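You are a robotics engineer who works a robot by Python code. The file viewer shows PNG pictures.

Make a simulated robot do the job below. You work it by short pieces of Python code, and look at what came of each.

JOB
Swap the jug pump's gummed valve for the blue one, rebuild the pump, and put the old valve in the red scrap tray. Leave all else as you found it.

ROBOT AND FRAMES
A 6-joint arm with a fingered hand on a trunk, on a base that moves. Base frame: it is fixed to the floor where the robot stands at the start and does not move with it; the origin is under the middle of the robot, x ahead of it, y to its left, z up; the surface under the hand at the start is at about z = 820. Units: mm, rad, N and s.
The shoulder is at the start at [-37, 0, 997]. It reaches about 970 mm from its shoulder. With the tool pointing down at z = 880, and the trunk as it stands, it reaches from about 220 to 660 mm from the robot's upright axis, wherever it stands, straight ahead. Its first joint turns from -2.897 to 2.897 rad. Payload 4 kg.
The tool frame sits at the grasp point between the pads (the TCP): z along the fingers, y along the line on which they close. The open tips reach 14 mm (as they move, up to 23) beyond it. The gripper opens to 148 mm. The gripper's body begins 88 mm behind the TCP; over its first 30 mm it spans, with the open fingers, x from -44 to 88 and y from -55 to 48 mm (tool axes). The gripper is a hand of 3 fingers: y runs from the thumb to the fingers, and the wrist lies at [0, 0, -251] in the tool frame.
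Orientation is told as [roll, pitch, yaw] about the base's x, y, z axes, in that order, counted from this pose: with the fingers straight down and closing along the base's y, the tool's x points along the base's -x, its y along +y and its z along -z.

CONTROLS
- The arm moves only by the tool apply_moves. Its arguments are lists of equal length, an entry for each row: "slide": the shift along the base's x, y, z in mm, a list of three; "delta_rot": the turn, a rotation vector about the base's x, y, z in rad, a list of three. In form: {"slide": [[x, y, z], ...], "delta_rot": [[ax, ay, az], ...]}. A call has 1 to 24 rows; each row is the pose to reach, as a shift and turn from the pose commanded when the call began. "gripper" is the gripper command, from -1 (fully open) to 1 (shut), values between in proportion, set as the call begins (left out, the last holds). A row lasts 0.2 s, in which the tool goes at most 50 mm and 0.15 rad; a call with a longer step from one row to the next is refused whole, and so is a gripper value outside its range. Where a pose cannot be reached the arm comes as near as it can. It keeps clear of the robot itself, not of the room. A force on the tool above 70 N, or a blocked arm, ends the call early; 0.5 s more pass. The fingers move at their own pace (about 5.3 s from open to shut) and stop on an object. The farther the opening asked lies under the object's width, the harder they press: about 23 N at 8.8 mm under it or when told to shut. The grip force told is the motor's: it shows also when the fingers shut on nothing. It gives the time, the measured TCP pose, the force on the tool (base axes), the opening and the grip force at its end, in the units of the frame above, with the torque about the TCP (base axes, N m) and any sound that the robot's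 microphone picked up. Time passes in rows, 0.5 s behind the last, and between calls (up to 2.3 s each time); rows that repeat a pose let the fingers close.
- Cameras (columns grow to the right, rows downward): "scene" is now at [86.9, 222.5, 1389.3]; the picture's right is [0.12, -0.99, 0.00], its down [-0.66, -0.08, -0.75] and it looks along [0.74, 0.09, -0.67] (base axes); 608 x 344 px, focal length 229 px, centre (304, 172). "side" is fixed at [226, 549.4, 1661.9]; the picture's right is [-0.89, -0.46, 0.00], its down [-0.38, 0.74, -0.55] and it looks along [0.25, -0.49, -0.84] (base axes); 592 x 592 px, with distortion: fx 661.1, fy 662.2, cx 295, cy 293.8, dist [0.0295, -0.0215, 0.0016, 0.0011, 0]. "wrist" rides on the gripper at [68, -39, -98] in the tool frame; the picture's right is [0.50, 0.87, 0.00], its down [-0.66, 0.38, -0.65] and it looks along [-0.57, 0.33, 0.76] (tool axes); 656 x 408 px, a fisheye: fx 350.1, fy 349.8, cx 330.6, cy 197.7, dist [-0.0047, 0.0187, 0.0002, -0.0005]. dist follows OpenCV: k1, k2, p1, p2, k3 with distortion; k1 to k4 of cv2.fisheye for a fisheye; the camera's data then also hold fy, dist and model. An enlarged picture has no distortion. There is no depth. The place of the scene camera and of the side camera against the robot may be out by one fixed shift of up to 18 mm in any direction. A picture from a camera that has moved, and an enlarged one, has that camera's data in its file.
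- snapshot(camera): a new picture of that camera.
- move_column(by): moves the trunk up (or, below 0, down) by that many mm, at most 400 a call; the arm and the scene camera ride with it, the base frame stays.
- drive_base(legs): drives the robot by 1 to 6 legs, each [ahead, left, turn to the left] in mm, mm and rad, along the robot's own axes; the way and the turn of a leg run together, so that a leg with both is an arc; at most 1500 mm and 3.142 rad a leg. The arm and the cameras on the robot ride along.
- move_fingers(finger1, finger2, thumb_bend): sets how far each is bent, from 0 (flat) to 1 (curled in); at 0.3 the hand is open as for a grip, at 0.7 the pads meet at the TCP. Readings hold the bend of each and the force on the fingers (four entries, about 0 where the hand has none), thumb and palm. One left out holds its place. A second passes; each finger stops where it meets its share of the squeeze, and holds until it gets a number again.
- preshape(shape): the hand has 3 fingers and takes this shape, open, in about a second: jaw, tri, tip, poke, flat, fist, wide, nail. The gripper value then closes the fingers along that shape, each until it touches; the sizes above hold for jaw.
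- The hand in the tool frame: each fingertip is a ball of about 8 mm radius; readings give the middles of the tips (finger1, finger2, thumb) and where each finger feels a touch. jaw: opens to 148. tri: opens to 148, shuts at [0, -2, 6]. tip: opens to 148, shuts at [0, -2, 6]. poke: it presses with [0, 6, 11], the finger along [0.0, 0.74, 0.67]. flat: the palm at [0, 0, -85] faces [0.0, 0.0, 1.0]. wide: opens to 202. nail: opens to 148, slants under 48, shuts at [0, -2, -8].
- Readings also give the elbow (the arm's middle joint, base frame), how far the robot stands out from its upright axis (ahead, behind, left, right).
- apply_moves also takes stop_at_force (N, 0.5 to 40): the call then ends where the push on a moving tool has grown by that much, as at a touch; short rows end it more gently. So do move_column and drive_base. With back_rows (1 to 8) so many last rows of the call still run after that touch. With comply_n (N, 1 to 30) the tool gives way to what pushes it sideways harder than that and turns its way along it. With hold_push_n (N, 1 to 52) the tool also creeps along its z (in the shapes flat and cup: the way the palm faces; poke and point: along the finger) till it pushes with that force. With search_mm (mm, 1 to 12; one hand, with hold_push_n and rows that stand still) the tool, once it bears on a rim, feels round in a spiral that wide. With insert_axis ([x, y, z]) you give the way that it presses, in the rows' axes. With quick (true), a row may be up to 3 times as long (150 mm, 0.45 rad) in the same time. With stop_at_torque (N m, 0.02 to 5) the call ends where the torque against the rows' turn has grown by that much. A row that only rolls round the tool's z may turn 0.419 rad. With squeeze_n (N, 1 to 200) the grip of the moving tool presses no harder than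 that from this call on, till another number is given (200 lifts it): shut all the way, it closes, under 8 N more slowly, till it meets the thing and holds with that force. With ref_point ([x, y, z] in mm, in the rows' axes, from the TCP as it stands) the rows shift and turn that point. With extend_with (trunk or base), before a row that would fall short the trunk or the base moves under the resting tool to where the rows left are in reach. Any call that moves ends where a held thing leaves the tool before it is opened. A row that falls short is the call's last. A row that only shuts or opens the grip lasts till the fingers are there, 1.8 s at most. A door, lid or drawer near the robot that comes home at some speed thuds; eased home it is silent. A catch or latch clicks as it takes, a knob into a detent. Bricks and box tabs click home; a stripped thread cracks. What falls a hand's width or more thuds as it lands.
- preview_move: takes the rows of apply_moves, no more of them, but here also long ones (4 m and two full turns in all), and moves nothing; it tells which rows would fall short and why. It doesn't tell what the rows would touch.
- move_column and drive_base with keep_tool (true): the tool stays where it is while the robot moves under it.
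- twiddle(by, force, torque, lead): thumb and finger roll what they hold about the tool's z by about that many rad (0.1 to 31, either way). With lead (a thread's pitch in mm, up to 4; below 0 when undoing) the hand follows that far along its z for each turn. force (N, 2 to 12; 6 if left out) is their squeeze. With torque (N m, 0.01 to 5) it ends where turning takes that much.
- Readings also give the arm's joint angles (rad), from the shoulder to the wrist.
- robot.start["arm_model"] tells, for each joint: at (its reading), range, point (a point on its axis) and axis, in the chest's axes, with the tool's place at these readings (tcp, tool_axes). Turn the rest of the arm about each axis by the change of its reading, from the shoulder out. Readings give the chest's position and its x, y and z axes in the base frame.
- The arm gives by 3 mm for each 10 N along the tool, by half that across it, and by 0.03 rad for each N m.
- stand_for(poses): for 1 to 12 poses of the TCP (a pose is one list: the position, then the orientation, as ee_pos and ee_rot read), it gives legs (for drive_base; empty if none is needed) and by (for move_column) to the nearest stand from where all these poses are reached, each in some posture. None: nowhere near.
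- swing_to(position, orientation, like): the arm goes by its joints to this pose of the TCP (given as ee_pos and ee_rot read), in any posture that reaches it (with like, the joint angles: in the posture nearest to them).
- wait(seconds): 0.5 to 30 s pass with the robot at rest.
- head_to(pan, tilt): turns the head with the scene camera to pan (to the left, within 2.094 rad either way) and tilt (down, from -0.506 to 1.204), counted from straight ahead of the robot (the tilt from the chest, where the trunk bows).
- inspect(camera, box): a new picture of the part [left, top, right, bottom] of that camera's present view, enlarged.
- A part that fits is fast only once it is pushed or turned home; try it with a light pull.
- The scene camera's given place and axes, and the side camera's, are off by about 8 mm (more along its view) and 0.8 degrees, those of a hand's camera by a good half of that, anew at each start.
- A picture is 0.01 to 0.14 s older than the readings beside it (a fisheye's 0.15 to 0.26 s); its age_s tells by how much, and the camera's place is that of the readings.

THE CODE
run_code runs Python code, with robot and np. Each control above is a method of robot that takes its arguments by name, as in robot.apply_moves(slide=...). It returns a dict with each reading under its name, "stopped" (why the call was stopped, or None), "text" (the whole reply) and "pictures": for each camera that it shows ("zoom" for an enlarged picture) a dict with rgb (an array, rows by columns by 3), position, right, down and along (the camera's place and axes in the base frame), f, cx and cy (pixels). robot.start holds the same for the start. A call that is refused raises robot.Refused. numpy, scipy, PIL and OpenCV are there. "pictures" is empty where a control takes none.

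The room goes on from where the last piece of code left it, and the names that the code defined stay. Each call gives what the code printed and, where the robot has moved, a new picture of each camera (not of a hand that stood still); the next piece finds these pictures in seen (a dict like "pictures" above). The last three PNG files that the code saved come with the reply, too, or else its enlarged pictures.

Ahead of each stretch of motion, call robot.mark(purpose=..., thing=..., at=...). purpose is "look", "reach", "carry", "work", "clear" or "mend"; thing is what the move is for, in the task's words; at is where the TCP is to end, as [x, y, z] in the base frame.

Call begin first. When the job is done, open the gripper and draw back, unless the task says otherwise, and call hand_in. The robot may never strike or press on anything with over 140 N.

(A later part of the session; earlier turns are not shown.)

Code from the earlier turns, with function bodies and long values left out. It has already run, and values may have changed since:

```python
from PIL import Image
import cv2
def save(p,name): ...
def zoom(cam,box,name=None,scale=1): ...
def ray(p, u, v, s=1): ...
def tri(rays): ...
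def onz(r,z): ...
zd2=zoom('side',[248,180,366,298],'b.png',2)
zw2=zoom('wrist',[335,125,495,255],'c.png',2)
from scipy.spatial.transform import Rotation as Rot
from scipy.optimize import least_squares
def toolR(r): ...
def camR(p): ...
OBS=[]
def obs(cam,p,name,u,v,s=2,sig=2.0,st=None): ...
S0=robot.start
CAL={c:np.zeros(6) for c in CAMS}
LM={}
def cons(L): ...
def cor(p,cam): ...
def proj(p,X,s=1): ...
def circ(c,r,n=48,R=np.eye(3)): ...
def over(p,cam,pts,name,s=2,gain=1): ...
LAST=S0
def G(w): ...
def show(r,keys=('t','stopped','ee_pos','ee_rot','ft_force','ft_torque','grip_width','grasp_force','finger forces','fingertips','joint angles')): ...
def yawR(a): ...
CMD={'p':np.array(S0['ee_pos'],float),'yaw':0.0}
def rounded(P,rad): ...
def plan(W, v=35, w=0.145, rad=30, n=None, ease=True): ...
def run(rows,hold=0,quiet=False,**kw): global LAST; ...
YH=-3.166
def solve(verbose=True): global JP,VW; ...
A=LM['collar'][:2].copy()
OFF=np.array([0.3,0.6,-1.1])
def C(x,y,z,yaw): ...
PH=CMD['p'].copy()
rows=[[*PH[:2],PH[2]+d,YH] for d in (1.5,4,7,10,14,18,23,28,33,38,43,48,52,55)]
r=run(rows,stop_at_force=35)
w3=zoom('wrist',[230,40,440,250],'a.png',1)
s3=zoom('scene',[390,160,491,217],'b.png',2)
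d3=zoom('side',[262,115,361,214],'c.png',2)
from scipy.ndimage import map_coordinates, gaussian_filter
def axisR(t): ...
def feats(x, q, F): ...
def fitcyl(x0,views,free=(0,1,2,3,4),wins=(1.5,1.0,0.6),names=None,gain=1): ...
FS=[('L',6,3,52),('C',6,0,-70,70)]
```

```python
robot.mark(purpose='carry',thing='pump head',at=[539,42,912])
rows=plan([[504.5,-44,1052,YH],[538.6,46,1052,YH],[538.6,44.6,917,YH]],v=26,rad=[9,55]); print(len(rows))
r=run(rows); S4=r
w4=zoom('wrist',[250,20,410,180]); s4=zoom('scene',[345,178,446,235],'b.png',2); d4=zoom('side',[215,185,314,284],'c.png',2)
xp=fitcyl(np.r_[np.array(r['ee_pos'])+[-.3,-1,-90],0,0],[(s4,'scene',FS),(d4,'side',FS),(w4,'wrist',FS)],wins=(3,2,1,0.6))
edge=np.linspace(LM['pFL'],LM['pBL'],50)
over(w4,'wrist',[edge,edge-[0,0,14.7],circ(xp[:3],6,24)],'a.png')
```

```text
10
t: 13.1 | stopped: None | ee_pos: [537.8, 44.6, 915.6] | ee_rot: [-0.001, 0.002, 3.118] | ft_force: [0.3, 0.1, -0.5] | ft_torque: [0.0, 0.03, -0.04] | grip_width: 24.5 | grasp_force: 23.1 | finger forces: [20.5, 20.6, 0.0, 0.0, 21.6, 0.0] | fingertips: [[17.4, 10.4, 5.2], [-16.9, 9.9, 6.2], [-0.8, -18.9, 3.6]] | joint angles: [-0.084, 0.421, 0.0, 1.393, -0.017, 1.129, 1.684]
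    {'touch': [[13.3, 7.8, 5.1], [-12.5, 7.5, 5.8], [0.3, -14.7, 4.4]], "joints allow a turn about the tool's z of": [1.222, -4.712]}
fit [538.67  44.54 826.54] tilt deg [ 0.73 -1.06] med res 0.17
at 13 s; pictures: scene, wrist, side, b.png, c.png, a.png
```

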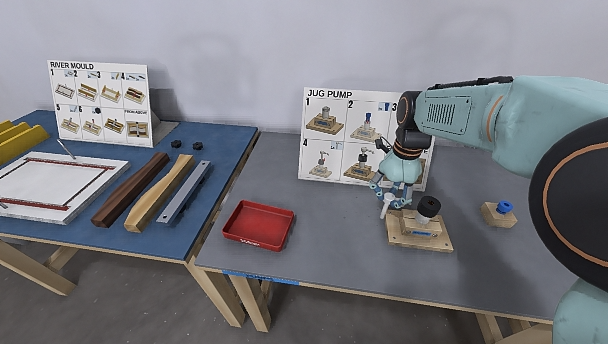

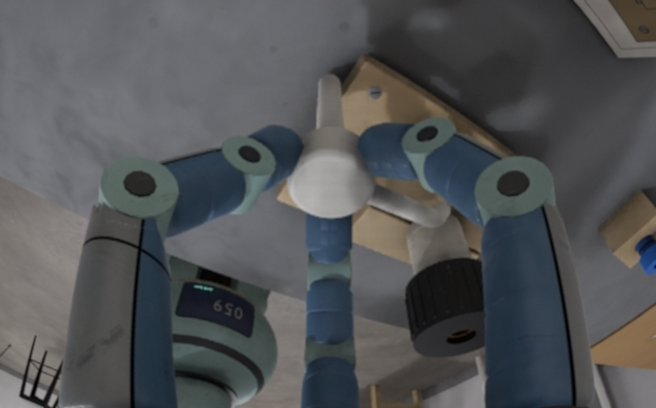

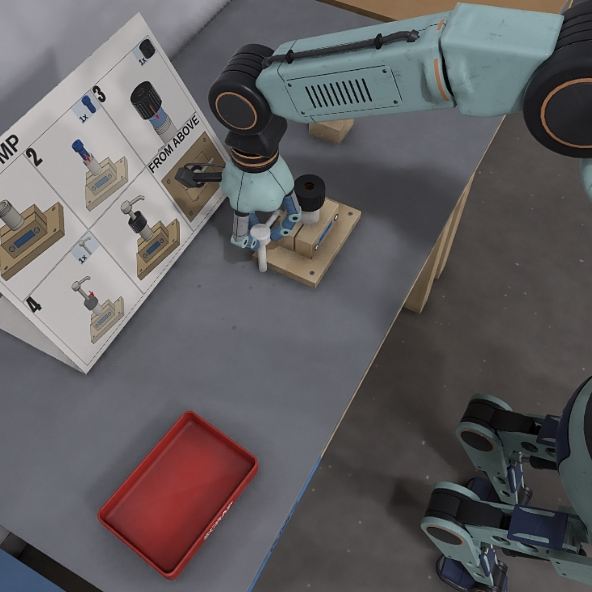

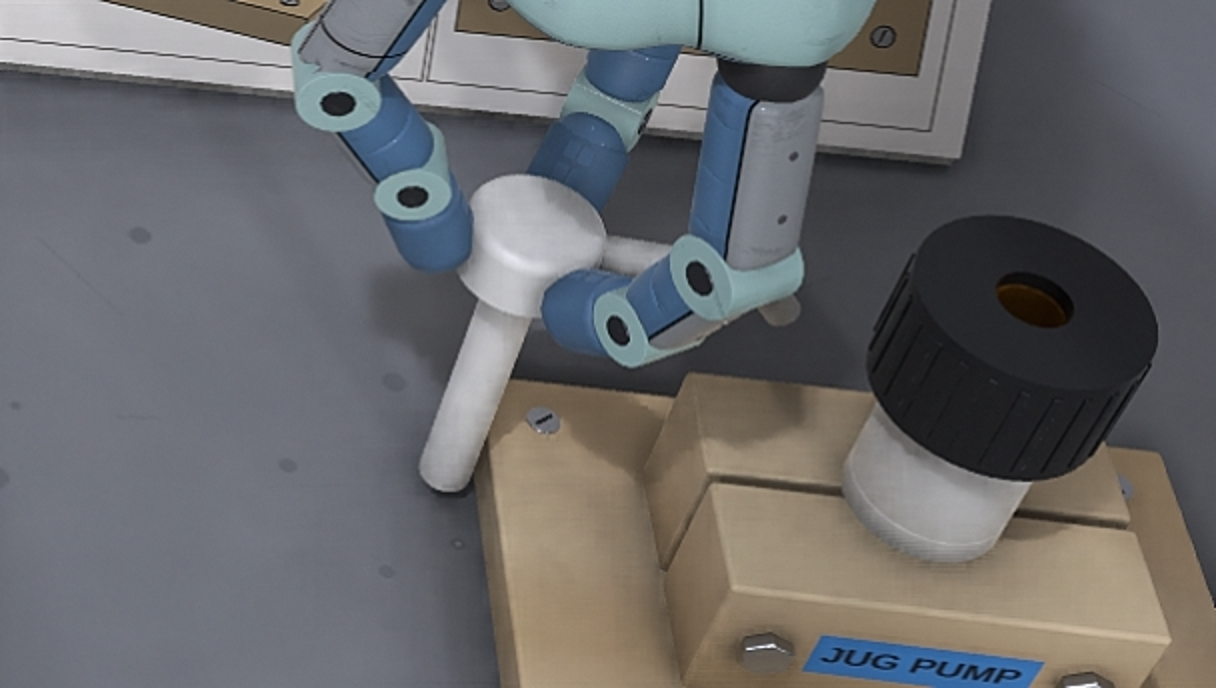

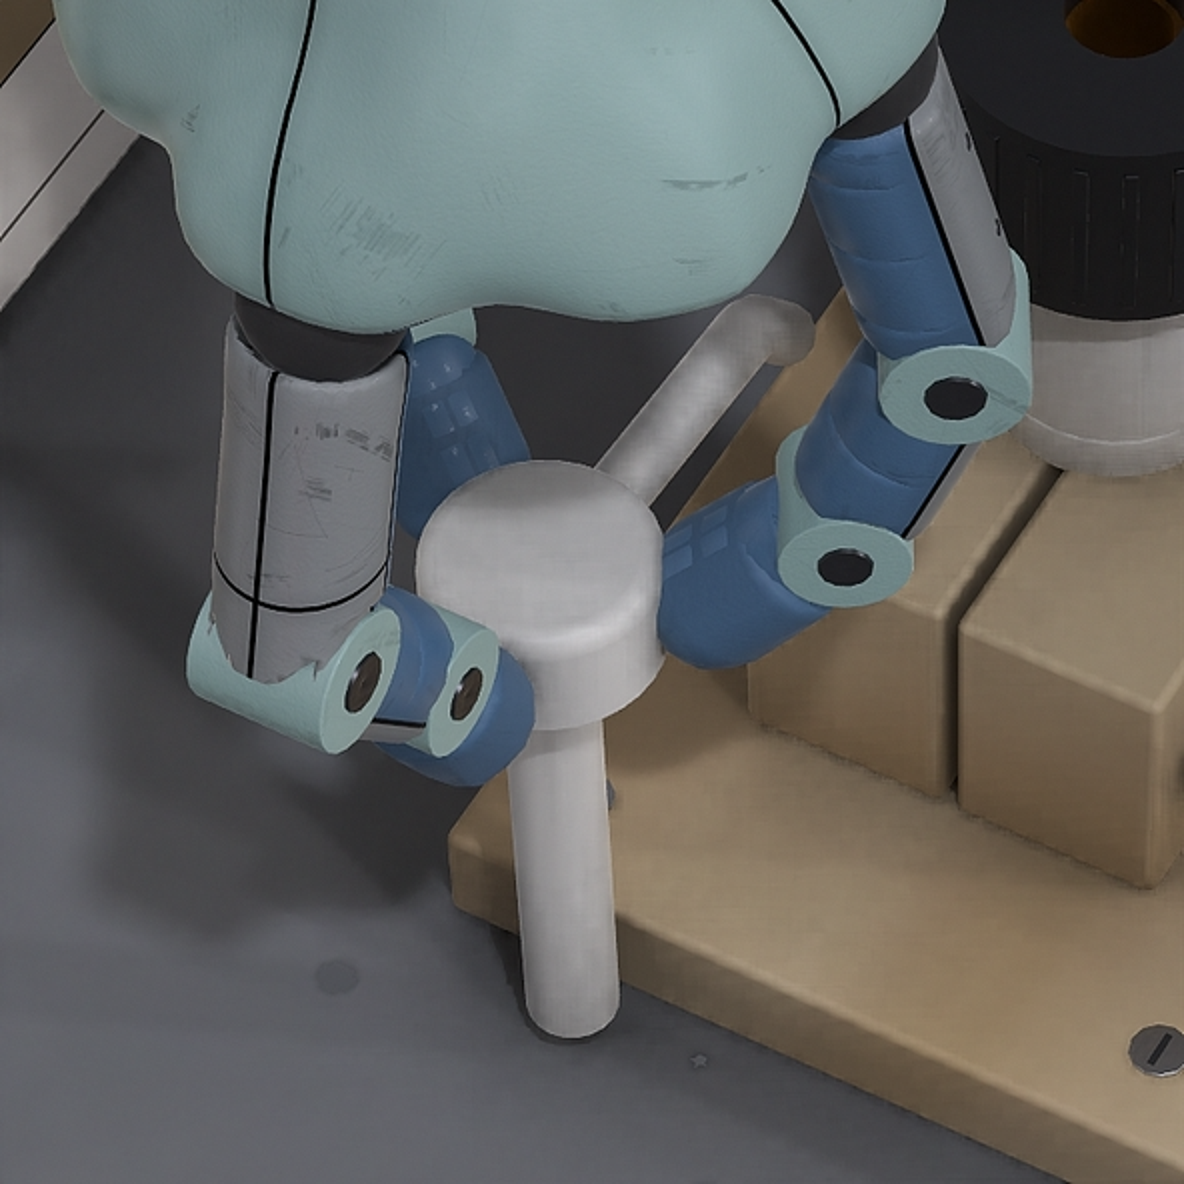

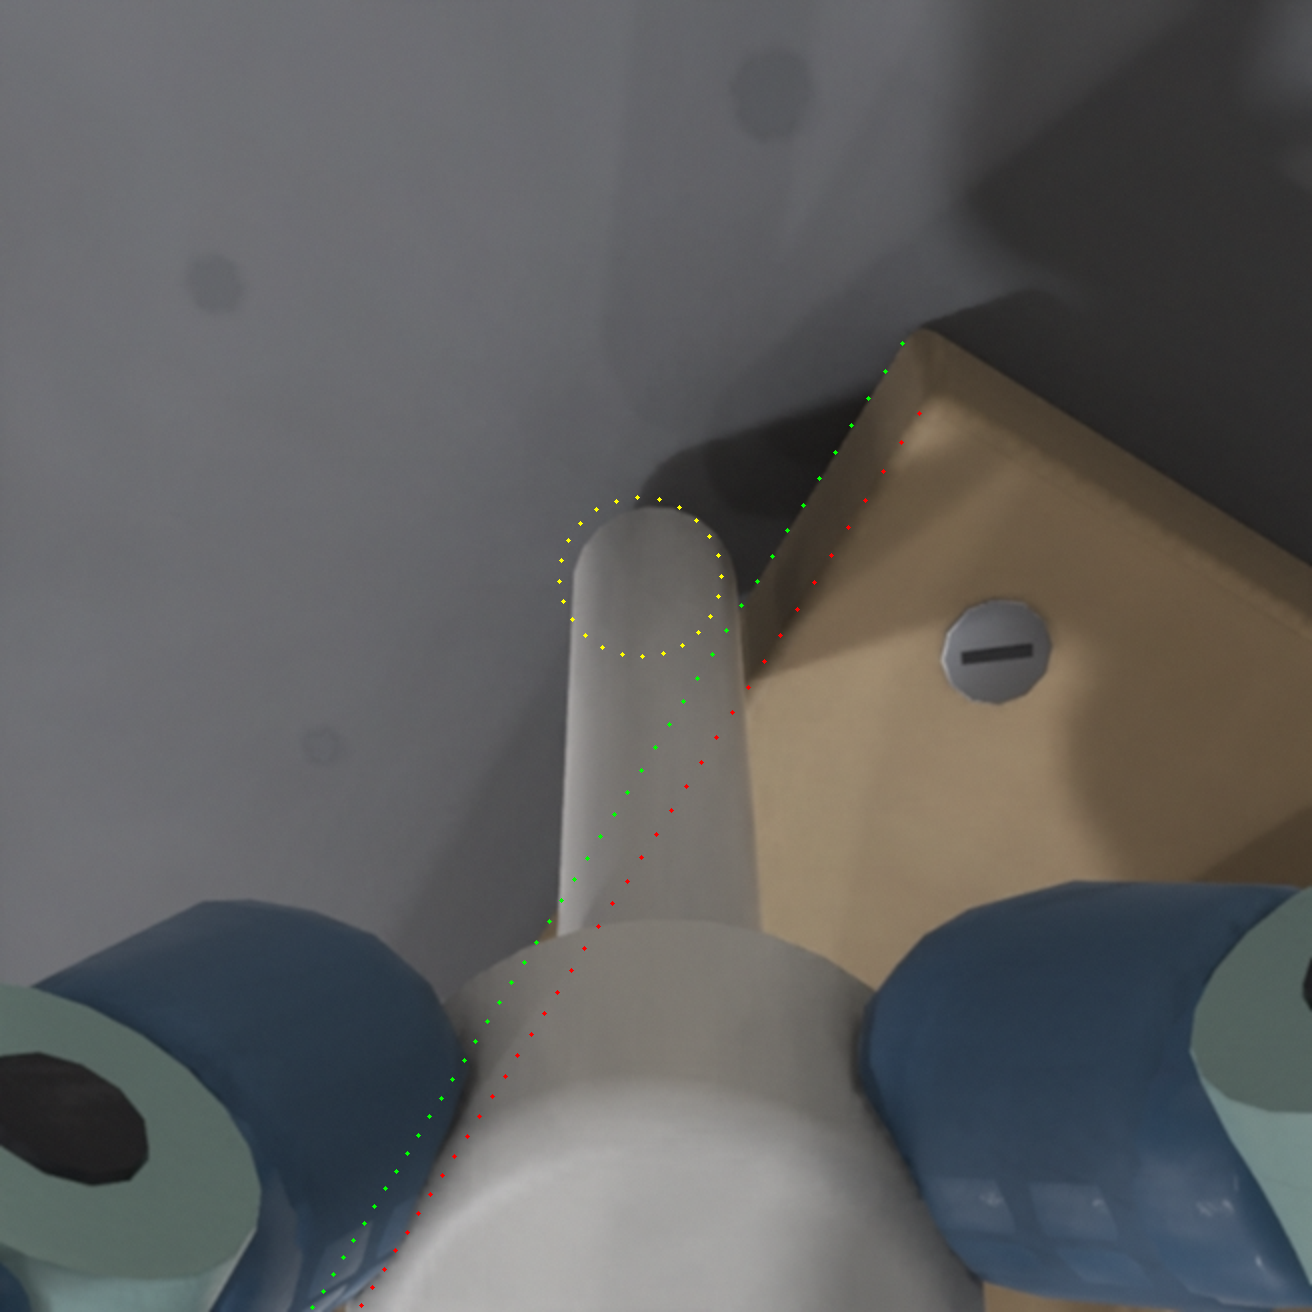

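```python
def refine(p,marks,s=2,cam='wrist'):
    q0=cor(p,cam); R=camR(q0)
    def mk(x):
        q=dict(q0); q['position']=q0['position']+x[:3]; q['right'],q['down'],q['along']=(Rot.from_rotvec(x[3:]).as_matrix()@R).T; return q
    def f(x):
        q=mk(x); e=[]
        for n,uv in marks.items():
            X=LM[n]; k=s*q['f']/((X-q['position'])@q['along']); e+=list((proj(q,X,s)[0]-uv)/k/0.15)
        return np.r_[e,x[:3]/0.6,x[3:]/0.002]
    so=least_squares(f,np.zeros(6),x_scale='jac'); print('cam shift',so.x,'cost',round(so.cost,1)); return mk(so.x)
q4=refine(w4,{'sBL':(996,651)})
xp=fitcyl(xp*[1,1,1,0,0],[(s4,'scene',FS),(d4,'side',FS),(q4,None,FS)],wins=(1.5,1,0.6),names='a.png')
print(tri([ray(cor(s4,'scene'),537,224,2),ray(cor(d4,'side'),538,550,2)]))
# plate's lower edge
for uv in ((762,578),(850,428),(903,340)): print(onz(ray(q4,*uv,2),822))
for uv in ((630,981),(900,1105),(490,921)): print(onz(ray(cor(d4,'side'),*uv,2),822))
for uv in ((479,530),(497,670)): print(onz(ray(cor(s4,'scene'),*uv,2),822))
# table spots
print(tri([ray(q4,214,283,2),ray(cor(d4,'side'),336,976,2),ray(cor(s4,'scene'),393,382,2)]))
print(tri([ray(q4,322,745,2),ray(cor(d4,'side'),699,1061,2),ray(cor(s4,'scene'),458,544,2)]))
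print(tri([ray(q4,772,94,2),ray(cor(d4,'side'),336,976,2),ray(cor(s4,'scene'),393,382,2)]))
```

```text
cam shift [-0.785  0.041  0.231 -0.     0.002 -0.001] cost 1.4
fit [538.86  44.3  826.26] tilt deg [ 0.07 -0.08] med res 0.12
(array([539.282,  43.95 , 917.578]), [0.4, 0.4])
[540.264  35.494 822.   ]
[553.041  35.428 822.   ]
[560.146  35.305 822.   ]
[535.037  35.671 822.   ]
[494.761  37.103 822.   ]
[555.922  35.524 822.   ]
[525.596  36.789 822.   ]
[486.253  37.863 822.   ]
(array([550.435,  71.077, 853.115]), [9.0, 5.9, 11.5])
(array([515.182,  52.351, 833.291]), [8.5, 2.7, 7.0])
(array([569.573,  51.971, 821.52 ]), [0.5, 0.2, 0.3])
at 13 s; pictures: a.png
```

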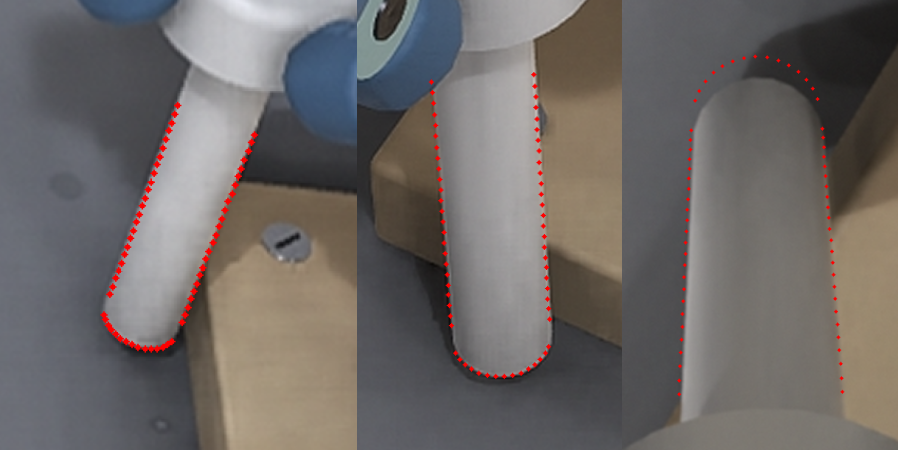

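```python
obs('wrist',w4,'sBL',996,651,sig=1.5)
obs('wrist',w4,'spot',772,94,sig=3);obs('side',d4,'spot',336,976);obs('scene',s4,'spot',393,382);obs('wrist',zw2,'spot',1007,1080,sig=3)
obs('wrist',w4,'spot2',214,283,sig=3);obs('scene',s4,'spot2',288,465)
obs('wrist',w4,'spot3',322,745,sig=4);obs('side',d4,'spot3',699,1061);obs('scene',s4,'spot3',458,544)
obs('wrist',w4,'end4',655,587,sig=3);obs('side',d4,'end4',572,1001,sig=2);obs('scene',s4,'end4',446,469,sig=2)
obs('wrist',w3,'sFL',26,24,s=1,sig=1);obs('wrist',w3,'sFR',419,242,s=1,sig=1);obs('wrist',w3,'collar',306,154,s=1,sig=2)
for n in ('spot','spot2','spot3','end4'):
    print(n,tri([(o[1][0]+o[1][1]@CAL[o[0]][:3],o[1][1]@Rot.from_rotvec(CAL[o[0]][3:]).apply(o[3])) for o in OBS if o[2]==n]))
```

```text
spot (array([556.869,  60.701, 833.627]), [17.4, 7.3, 4.7, 26.1])
spot2 (array([540.979,  80.389, 820.172]), [0.3, 0.3])
spot3 (array([515.771,  52.018, 832.321]), [8.7, 2.8, 6.9])
end4 (array([538.859,  43.944, 826.703]), [0.7, 0.7, 0.5])
at 13 s; pictures: none, as the robot has not moved
```

```python
OBS=[o for o in OBS if not (o[2]=='spot' and o[0]=='wrist' and o[1][0][1]<-200) and not (o[2]=='spot3' and o[0]=='wrist')]
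print(tri([ray(q4,322,745,2),ray(cor(s4,'scene'),387,571,2),ray(cor(zd2,'side'),260,1051,2)]))
print(tri([ray(q4,214,283,2),ray(cor(s4,'scene'),288,465,2),ray(cor(zd2,'side'),27,1080,2),ray(cor(zw2,'wrist'),1007,1080,2)]))
obs('wrist',w4,'spot4',322,745,sig=4);obs('scene',s4,'spot4',387,571);obs('side',zd2,'spot4',260,1051)
obs('side',zd2,'spot2',27,1080);obs('wrist',zw2,'spot2',1007,1080)
solve(['collar','head','blue','end4','spot','spot2','spot3','spot4','pBL','pFL','qFL','sBL'])
q4=refine(w4,{'sBL':(996,651),'spot':(772,94),'spot2':(214,283),'spot4':(322,745)})
xp=fitcyl([*LM['end4'],0,0],[(s4,'scene',FS),(d4,'side',FS),(q4,None,FS)],wins=(1,0.6),names='a.png')
for uv in ((762,578),(850,428),(903,340)): print(onz(ray(q4,*uv,2),LM['qFL'][2]+.2))
for uv in ((630,981),(900,1105),(490,921)): print(onz(ray(cor(d4,'side'),*uv,2),LM['qFL'][2]+.2))
```

```text
(array([511.435,  59.734, 820.903]), [0.3, 0.3, 0.3])
(array([539.838,  81.003, 821.827]), [0.9, 0.1, 0.3, 0.7])
scene [ 2.351 -6.743 16.902] [-0.688 -0.17  -0.011]
side [-0.474  2.531  0.878] [-0.025  0.227  0.326]
wrist [-0.263  1.126  3.724] [0.214 0.27  0.446]
J [ 78.857 -17.977   8.955  67.086 -49.715   9.309] cost 19.327470142612217
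[[-0.126 -0.062  0.146  0.    -0.001  0.001]
 [ 0.038 -0.033  0.2    0.     0.     0.001]
 [ 0.063  0.017 -0.218 -0.     0.002 -0.   ]
 [-0.247  0.116 -0.11  -0.    -0.001 -0.   ]]
blue [ 579.1 -287.3  883. ] [0.8 0.7 1.5]
collar [505.4 -43.4 943.7] [0.5 0.5 1.5]
end4 [538.9  44.3 827.1] [0.7 0.7 1.7]
head [505.4 -43.4 989.5] [0.5 0.5 1.5]
pBL [561.9  35.2 835.9] [0.9 0.8 1.6]
pFL [452.6  38.  835.9] [0.6 0.7 1.6]
qFL [452.6  38.  821.1] [0.6 0.7 1.6]
sBL [549.6  22.1 837. ] [0.6 0.6 1.6]
spot [570.4  52.  820.9] [0.7 0.7 1.8]
spot2 [541.   80.9 820.6] [0.7 0.7 1.7]
spot3 [522.2  42.1 820.4] [1.  1.  2.2]
spot4 [512.1  60.  820.2] [0.7 0.7 1.7]
cam shift [-0.151  0.32   0.354  0.001  0.001 -0.   ] cost 0.7
fit [539.34  44.49 826.01] tilt deg [ 0.13 -0.01] med res 0.08
[541.122  35.967 821.332]
[553.954  35.875 821.332]
[561.089  35.737 821.332]
[535.792  35.58  821.332]
[495.454  37.083 821.332]
[556.711  35.397 821.332]
at 13 s; pictures: a.png
```

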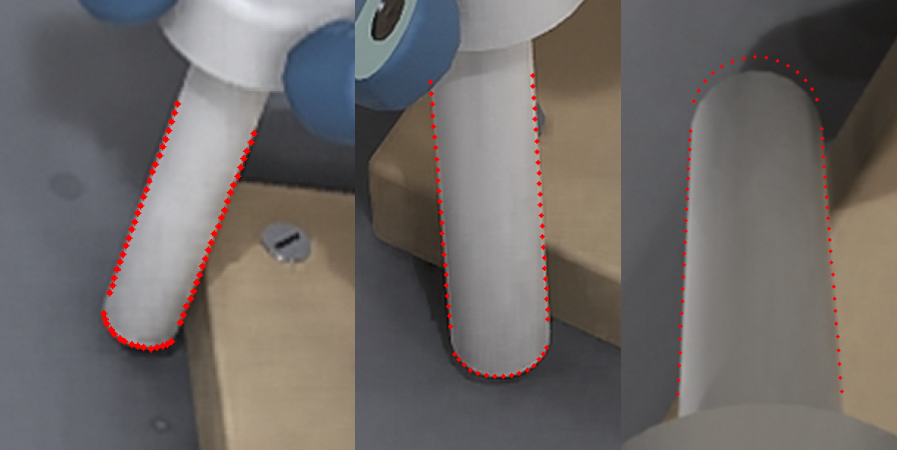

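```python
p=CMD['p'].copy()
rows=[[p[0],p[1]+dy,p[2]+dz,YH] for dy,dz in ((-1.3,-1),(-2.5,-2),(-2.5,-3),(-2.5,-3.8),(-2.5,-4.4),(-2.5,-5),(-2.5,-5.5),(-2.5,-6),(-2.5,-6.5),(-2.5,-7))]
r=run(rows,stop_at_force=1.5); S5=r; print(r['text'][:400])
w5=zoom('wrist',[250,20,410,180],'a.png',2); s5=zoom('scene',[345,178,446,235]); d5=zoom('side',[215,185,314,284],'c.png',1)
print(proj(cor(w5,'wrist'),[LM[k] for k in ('sBL','spot','spot2','spot4')],2))
```

```text
t: 15.0 | stopped: stopped in row 7: the force on the tool changed by as much as was asked; the commanded pose now lies on the row's line, as far along as the tool got | ee_pos: [539.7, 42.3, 912.6] | ee_rot: [-0.001, 0.002, 3.118] | ft_force: [0.3, 0.1, 1.2] | ft_torque: [0.05, -0.03, 0.0] | grip_width: 24.5 | grasp_force: 22.8 | finger forces: [20.7, 20.7, 0.0, 0.1, 21.5, 0.0] | fingertips: [[17.4, 10.4, 5.2], [-16.6, 9.8, 4.7], [-0.8, -18.9, 3.6]] | joint angles: [-0.08, 0.428, 0.0, 1.393, -0.016, 1.122, 1.681]
    {'touch': [[12.7, 8.0, 6.1], [-13.2, 8.0, 5.9], [-0.1, -14.3, 5.3]], "joints allow a turn about the tool's z of": [1.222, -4.538], 'stopped in row 7': "the force on the tool changed by as much as was asked; the commanded pose now lies on the row's line, as far along as the tool got"}
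t: 15.0
ee_pos: [539.7, 42.3, 912.6]
ee_rot: [-0.001, 0.002, 3.118]
ft_force: [0.3, 0.1, 1.2]
ft_torque: [0.05, -0.03, 0.0]
grip_width: 24.5
grasp_force: 22.8
shape: jaw
bend: [0.64, 0.64, 0.63]
finger forces: [20.7, 20.7, 0.0, 0.1, 21.5, 0.0]
fingertips: [[17.4, 10.4, 5.2], [-16.6, 9.8, 4.7], [-0.8, -18.9, 3.6]]
touch: [[12.7, 8.0, 6.1], [-13.2, 8.0, 5.9], [-0.1, -14.3, 5.3]]
joint angles: [-0.08
[[964.56  680.156]
 [734.859 113.991]
 [168.244 304.431]
 [283.561 771.39 ]]
at 15 s; pictures: scene, wrist, side, a.png, c.png
```

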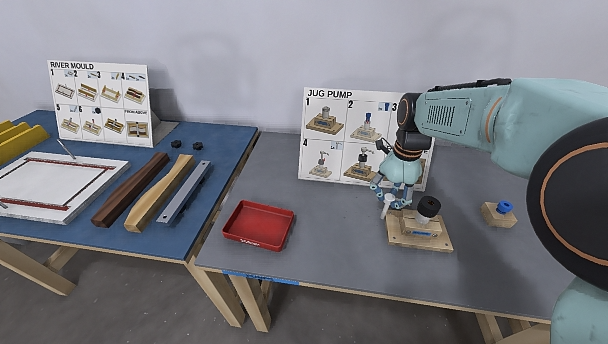

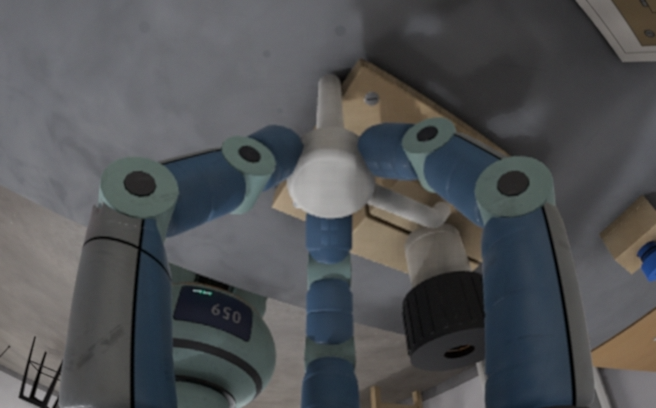

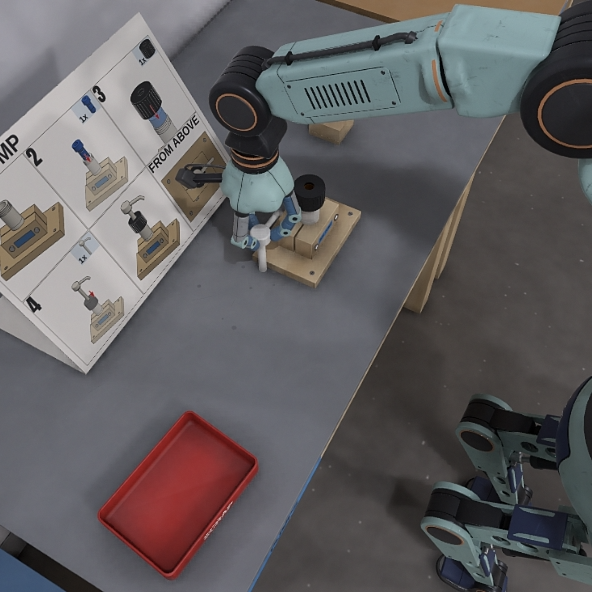

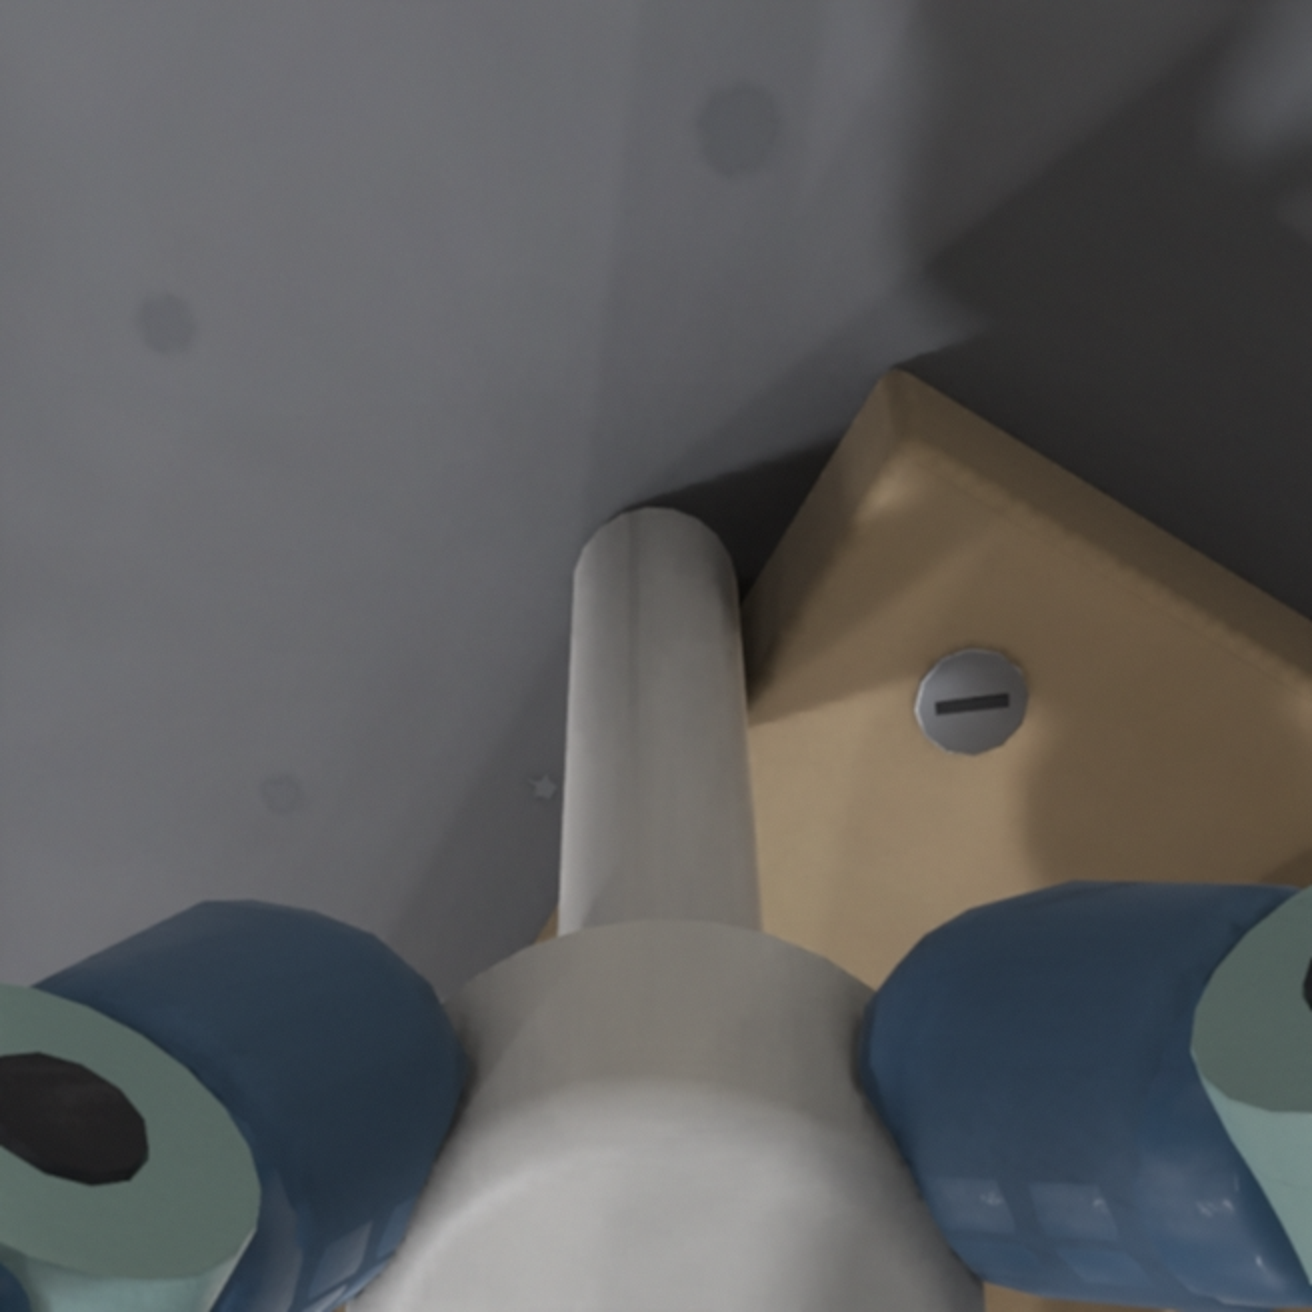

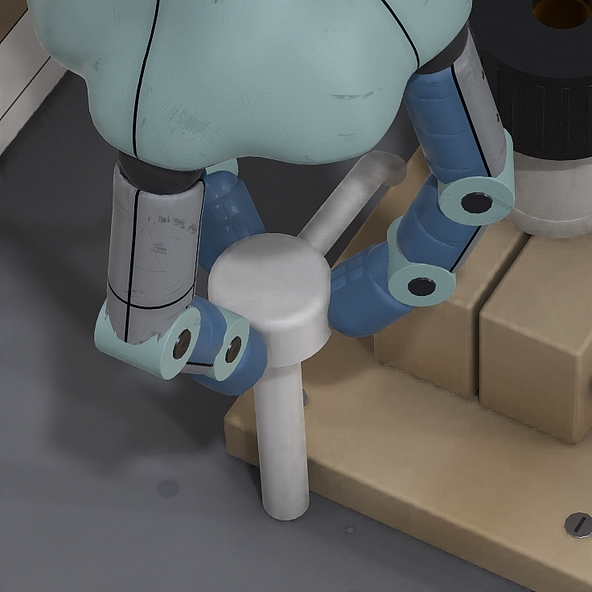

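```python
CMD['p']=np.array([p[0],p[1]-2.5,912.3]); CMD['yaw']=YH
def run(rows,hold=0,quiet=False,**kw):
    global LAST
    rows=np.array(list(rows)+[rows[-1]]*hold,float)
    k=int(np.ceil(len(rows)/24))
    for ch in np.array_split(rows,k):
        r=robot.apply_moves(slide=(ch[:,:3]-CMD['p']).tolist(),delta_rot=[[0,0,float(y-CMD['yaw'])] for y in ch[:,3]],**kw); LAST=r
        if r['stopped']:
            import re
            m=re.search(r'row (\d+)',r['stopped']); i=min(int(m.group(1)),len(ch))-1 if m else len(ch)-1
            a=ch[i-1] if i else np.r_[CMD['p'],CMD['yaw']]; b=ch[i]; d=(b-a)[:3]; e=np.array(r['ee_pos'],float)
            if "row's line" in r['stopped'] and d@d>1e-6: CMD['p']=a[:3]+d*((e-a[:3])@d)/(d@d)
            else: CMD['p']=e
            y=r['ee_rot'][2]; CMD['yaw']=float(b[3]) if abs(a[3]-b[3])<1e-6 else y+2*np.pi*round((b[3]-y)/(2*np.pi))
            break
        CMD['p']=ch[-1,:3].copy(); CMD['yaw']=float(ch[-1,3])
        if 'hold_push_n' in kw: CMD['p'][2]=r['ee_pos'][2]
    if not quiet: show(r)
    ex={k:v for k,v in r.items() if k not in S0 and not k.startswith('stopped')}
    if ex: print('   ',ex)
    return r
def here(): return [*CMD['p'],CMD['yaw']]
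q5=refine(w5,{'sBL':(971,702),'spot':(738,129),'spot2':(167,324),'spot4':(282,793),'spot3':(543,787)})
FL=[('L',6,3,52)]
xp=fitcyl([539.3,42,821.5,0,0],[(s5,'scene',FS),(d5,'side',FS),(q5,None,FL)],wins=(1,0.6))
for uv in ((750,592),(838,444),(880,378)): print(onz(ray(q5,*uv,2),LM['qFL'][2]+.2))
```

```text
cam shift [ 0.15   0.294 -1.753  0.001 -0.002 -0.   ] cost 8.2
fit [540.92  42.42 821.83] tilt deg [-1.13 -0.6 ] med res 0.03
[543.829  35.852 821.332]
[556.222  35.687 821.332]
[561.55   35.445 821.332]
at 15 s; pictures: none, as the robot has not moved
```

```python
for X in ([539.34,44.49,826.0],[539.4,44.4,917.6]):
    print(q5['position']+camR(q5)@camR(q4).T@(np.array(X)-q4['position']))
for a,b in ((s4,s5),(d4,d5)):
    ga=cv2.cvtColor(a['rgb'],cv2.COLOR_RGB2GRAY);gb=cv2.cvtColor(b['rgb'],cv2.COLOR_RGB2GRAY)
    pts=np.float32([[206,98],[309,164],[169,52]] if a is s4 else [[423,283],[478,199],[233,347]])
    n,_,_=cv2.calcOpticalFlowPyrLK(ga,gb,pts,None,winSize=(31,31)); print(n-pts)
for c,pp in (('scene',s4),('side',d4)):
    q=cor(pp,c);X=np.array([539,44,920.]);print(np.array([proj(q,X+e)[0]-proj(q,X)[0] for e in np.eye(3)]).T)
```

```text
[541.425  42.734 820.036]
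[541.219  42.717 911.636]
[[2.368 4.407]
 [1.816 4.135]
 [2.68  4.824]]
[[-0.872  3.05 ]
 [-1.092  3.609]
 [ 0.156  2.714]]
[[-0.343 -2.306  0.565]
 [-1.676 -0.202 -1.5  ]]
[[-3.674 -2.007 -0.182]
 [-1.488  2.923 -2.635]]
at 15 s; pictures: none, as the robot has not moved
```

```python
p=CMD['p'].copy()
r=run([[p[0],p[1]-0.8,p[2],YH]])
robot.mark(purpose='clear',thing='pump head',at=[539,42,945])
r=run([here()],hold=1,gripper=G(38)); S6=r
w6=zoom('wrist',[230,40,440,250],'a.png',2); s6=zoom('scene',[345,178,446,235],'b.png',2); d6=zoom('side',[215,185,314,284],'c.png',1)
```

```text
t: 15.4 | stopped: None | ee_pos: [539.2, 42.5, 912.3] | ee_rot: [-0.001, 0.002, 3.118] | ft_force: [0.3, -0.4, 0.0] | ft_torque: [0.06, -0.03, 0.01] | grip_width: 24.5 | grasp_force: 23.2 | finger forces: [20.4, 20.5, 0.0, 0.0, 21.9, 0.0] | fingertips: [[17.4, 10.4, 5.2], [-16.6, 9.8, 4.7], [-0.8, -18.9, 3.6]] | joint angles: [-0.079, 0.428, 0.0, 1.393, -0.016, 1.122, 1.677]
    {'touch': [[12.7, 8.5, 6.1], [-12.9, 7.9, 6.7], [-0.7, -14.0, 4.8]], "joints allow a turn about the tool's z of": [1.222, -4.538]}
t: 16.6 | stopped: None | ee_pos: [539.2, 42.3, 912.2] | ee_rot: [-0.001, 0.002, 3.118] | ft_force: [0.0, -0.3, -0.2] | ft_torque: [0.01, -0.01, 0.0] | grip_width: 39.4 | grasp_force: 0.1 | finger forces: [0.1, 0.1, 0.0, 0.0, 0.1, 0.0] | fingertips: [[23.6, 13.0, 6.4], [-23.0, 13.4, 5.8], [-0.1, -27.1, 6.3]] | joint angles: [-0.079, 0.428, 0.0, 1.393, -0.016, 1.122, 1.679]
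    {'mean force': [0.03, 0.0, 0.5], "joints allow a turn about the tool's z of": [1.222, -4.538]}
at 17 s; pictures: scene, wrist, side, a.png, b.png, c.png
```

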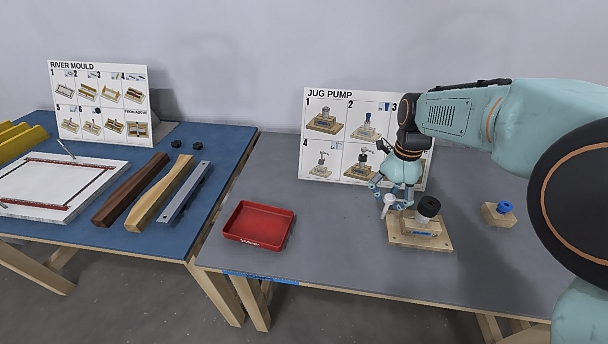

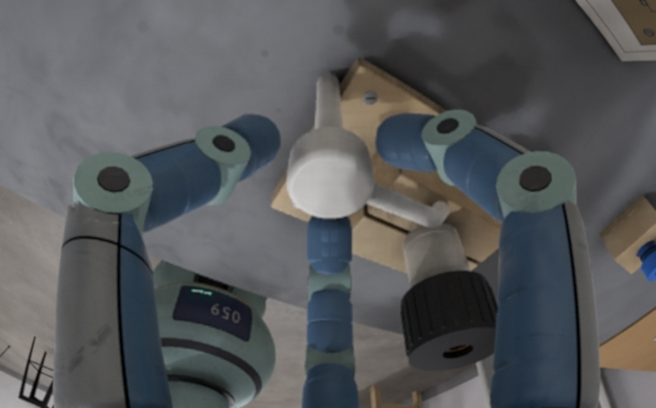

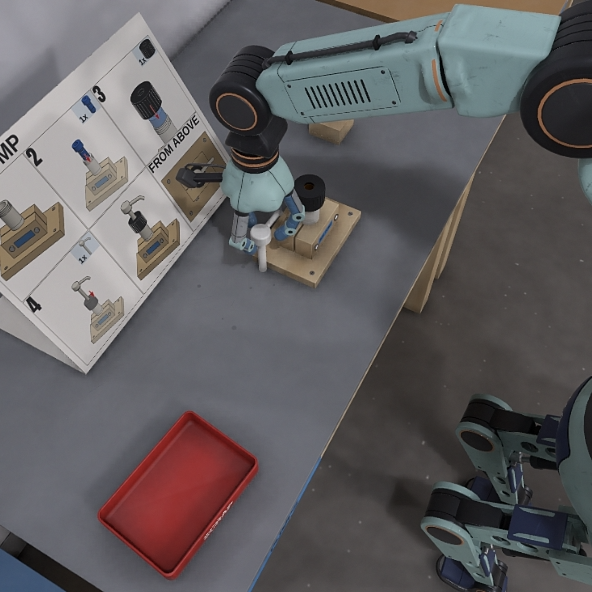

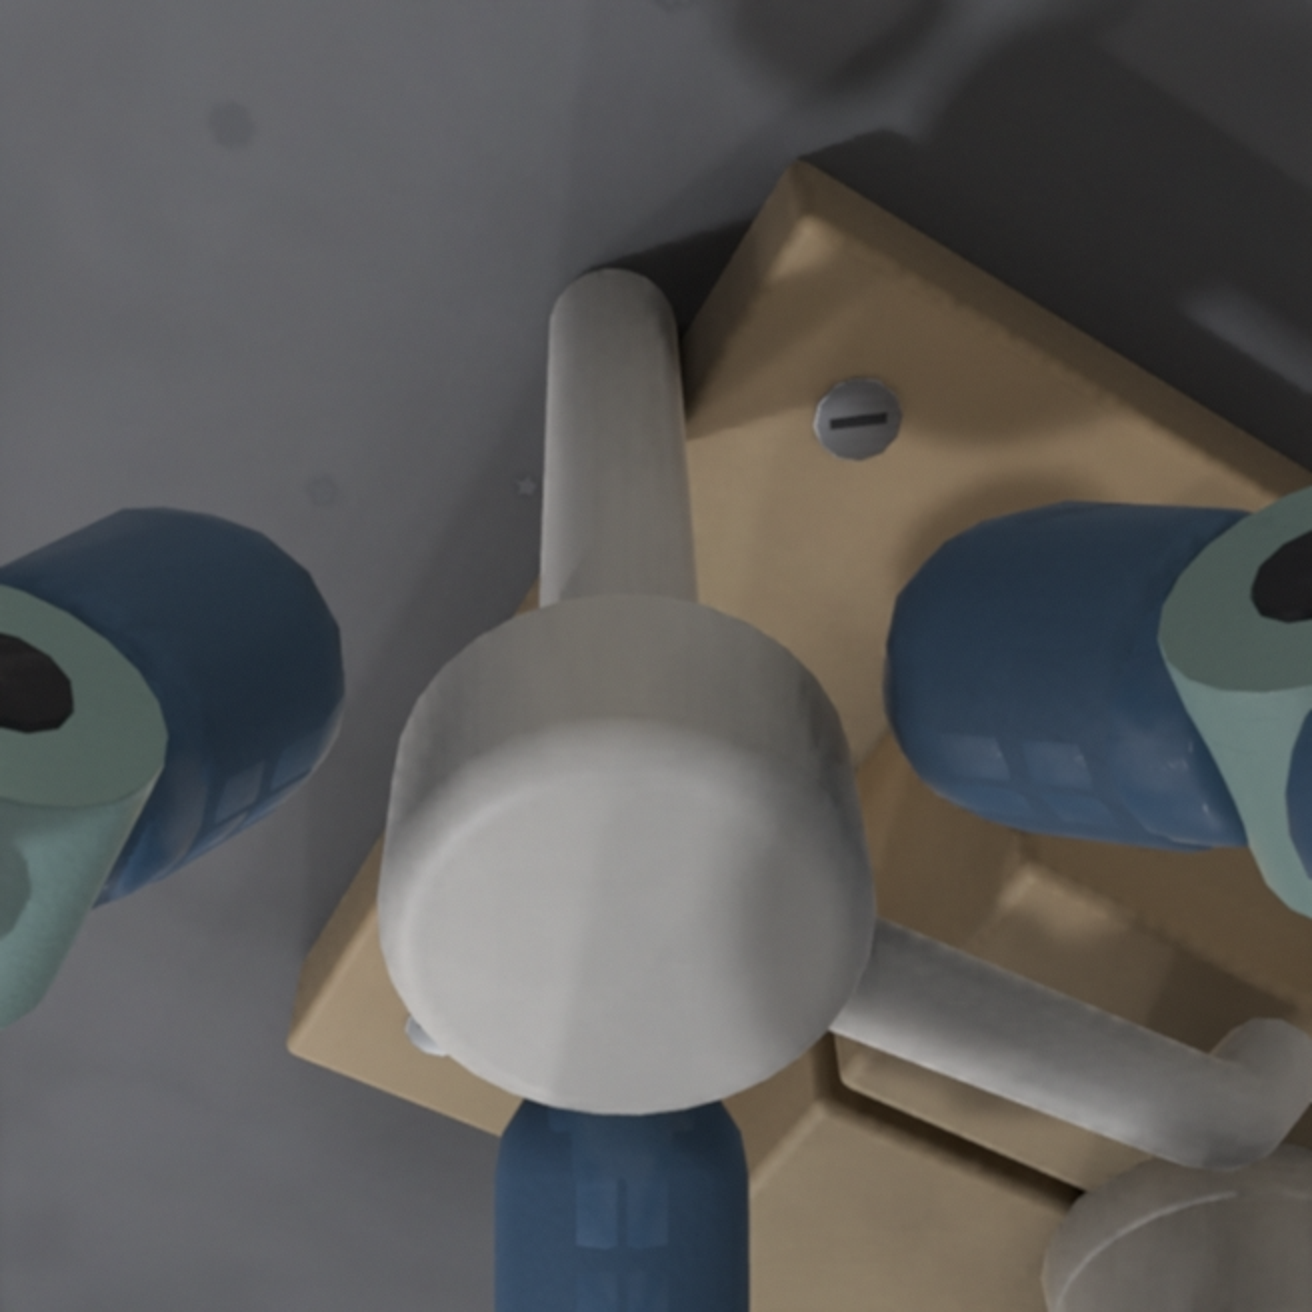

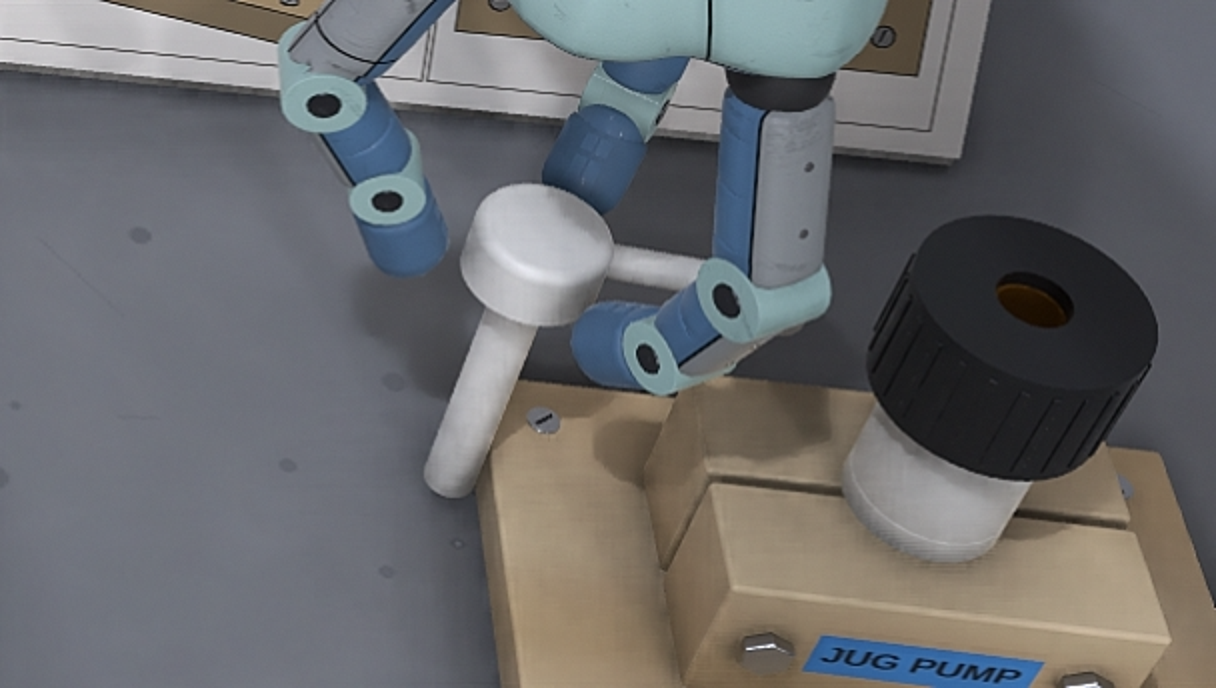

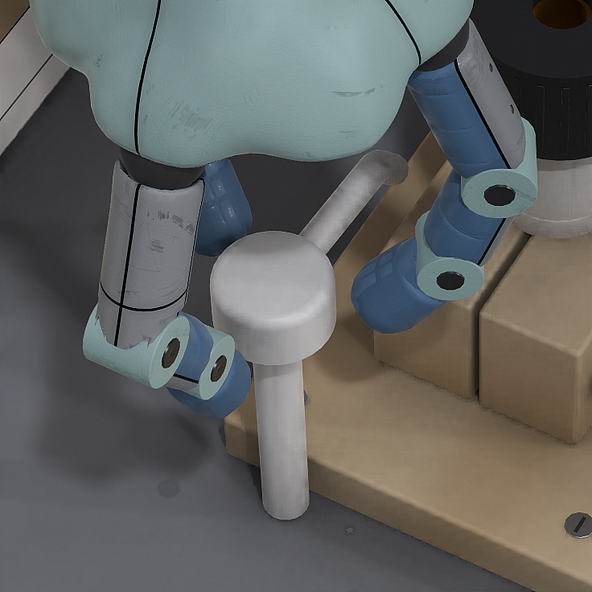

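```python
PPARK=CMD['p'].copy()
AX=np.array([505.0,-43.7]); Y0=-4.45
robot.mark(purpose='reach',thing='pump collar',at=[505,-43.7,938])
rows=plan([[*PPARK[:2],955,YH],[*PPARK[:2]-[4,8],985,YH-0.15],[*AX,985,Y0+0.1],[*AX,938,Y0]],v=20,rad=[10,20,22]); print(len(rows))
r=run(rows,gripper=G(60))
w7=zoom('wrist',[200,40,460,280],'a.png',2); s7=zoom('scene',[370,175,471,232],'b.png',2); S7=r
```

```text
14
t: 19.8 | stopped: None | ee_pos: [506.0, -42.5, 938.0] | ee_rot: [0.002, -0.005, 1.832] | ft_force: [0.4, 0.2, -0.8] | ft_torque: [0.03, 0.0, 0.0] | grip_width: 60.7 | grasp_force: 0.1 | finger forces: [0.0, 0.0, 0.0, 0.0, 0.0, 0.1] | fingertips: [[32.6, 19.1, 6.0], [-33.4, 18.9, 5.9], [-0.6, -38.0, 5.8]] | joint angles: [0.087, 0.318, 0.0, 1.499, 0.023, 1.129, 2.786]
    {"joints allow a turn about the tool's z of": [0.175, -5.76]}
at 20 s; pictures: scene, wrist, side, a.png, b.png
```

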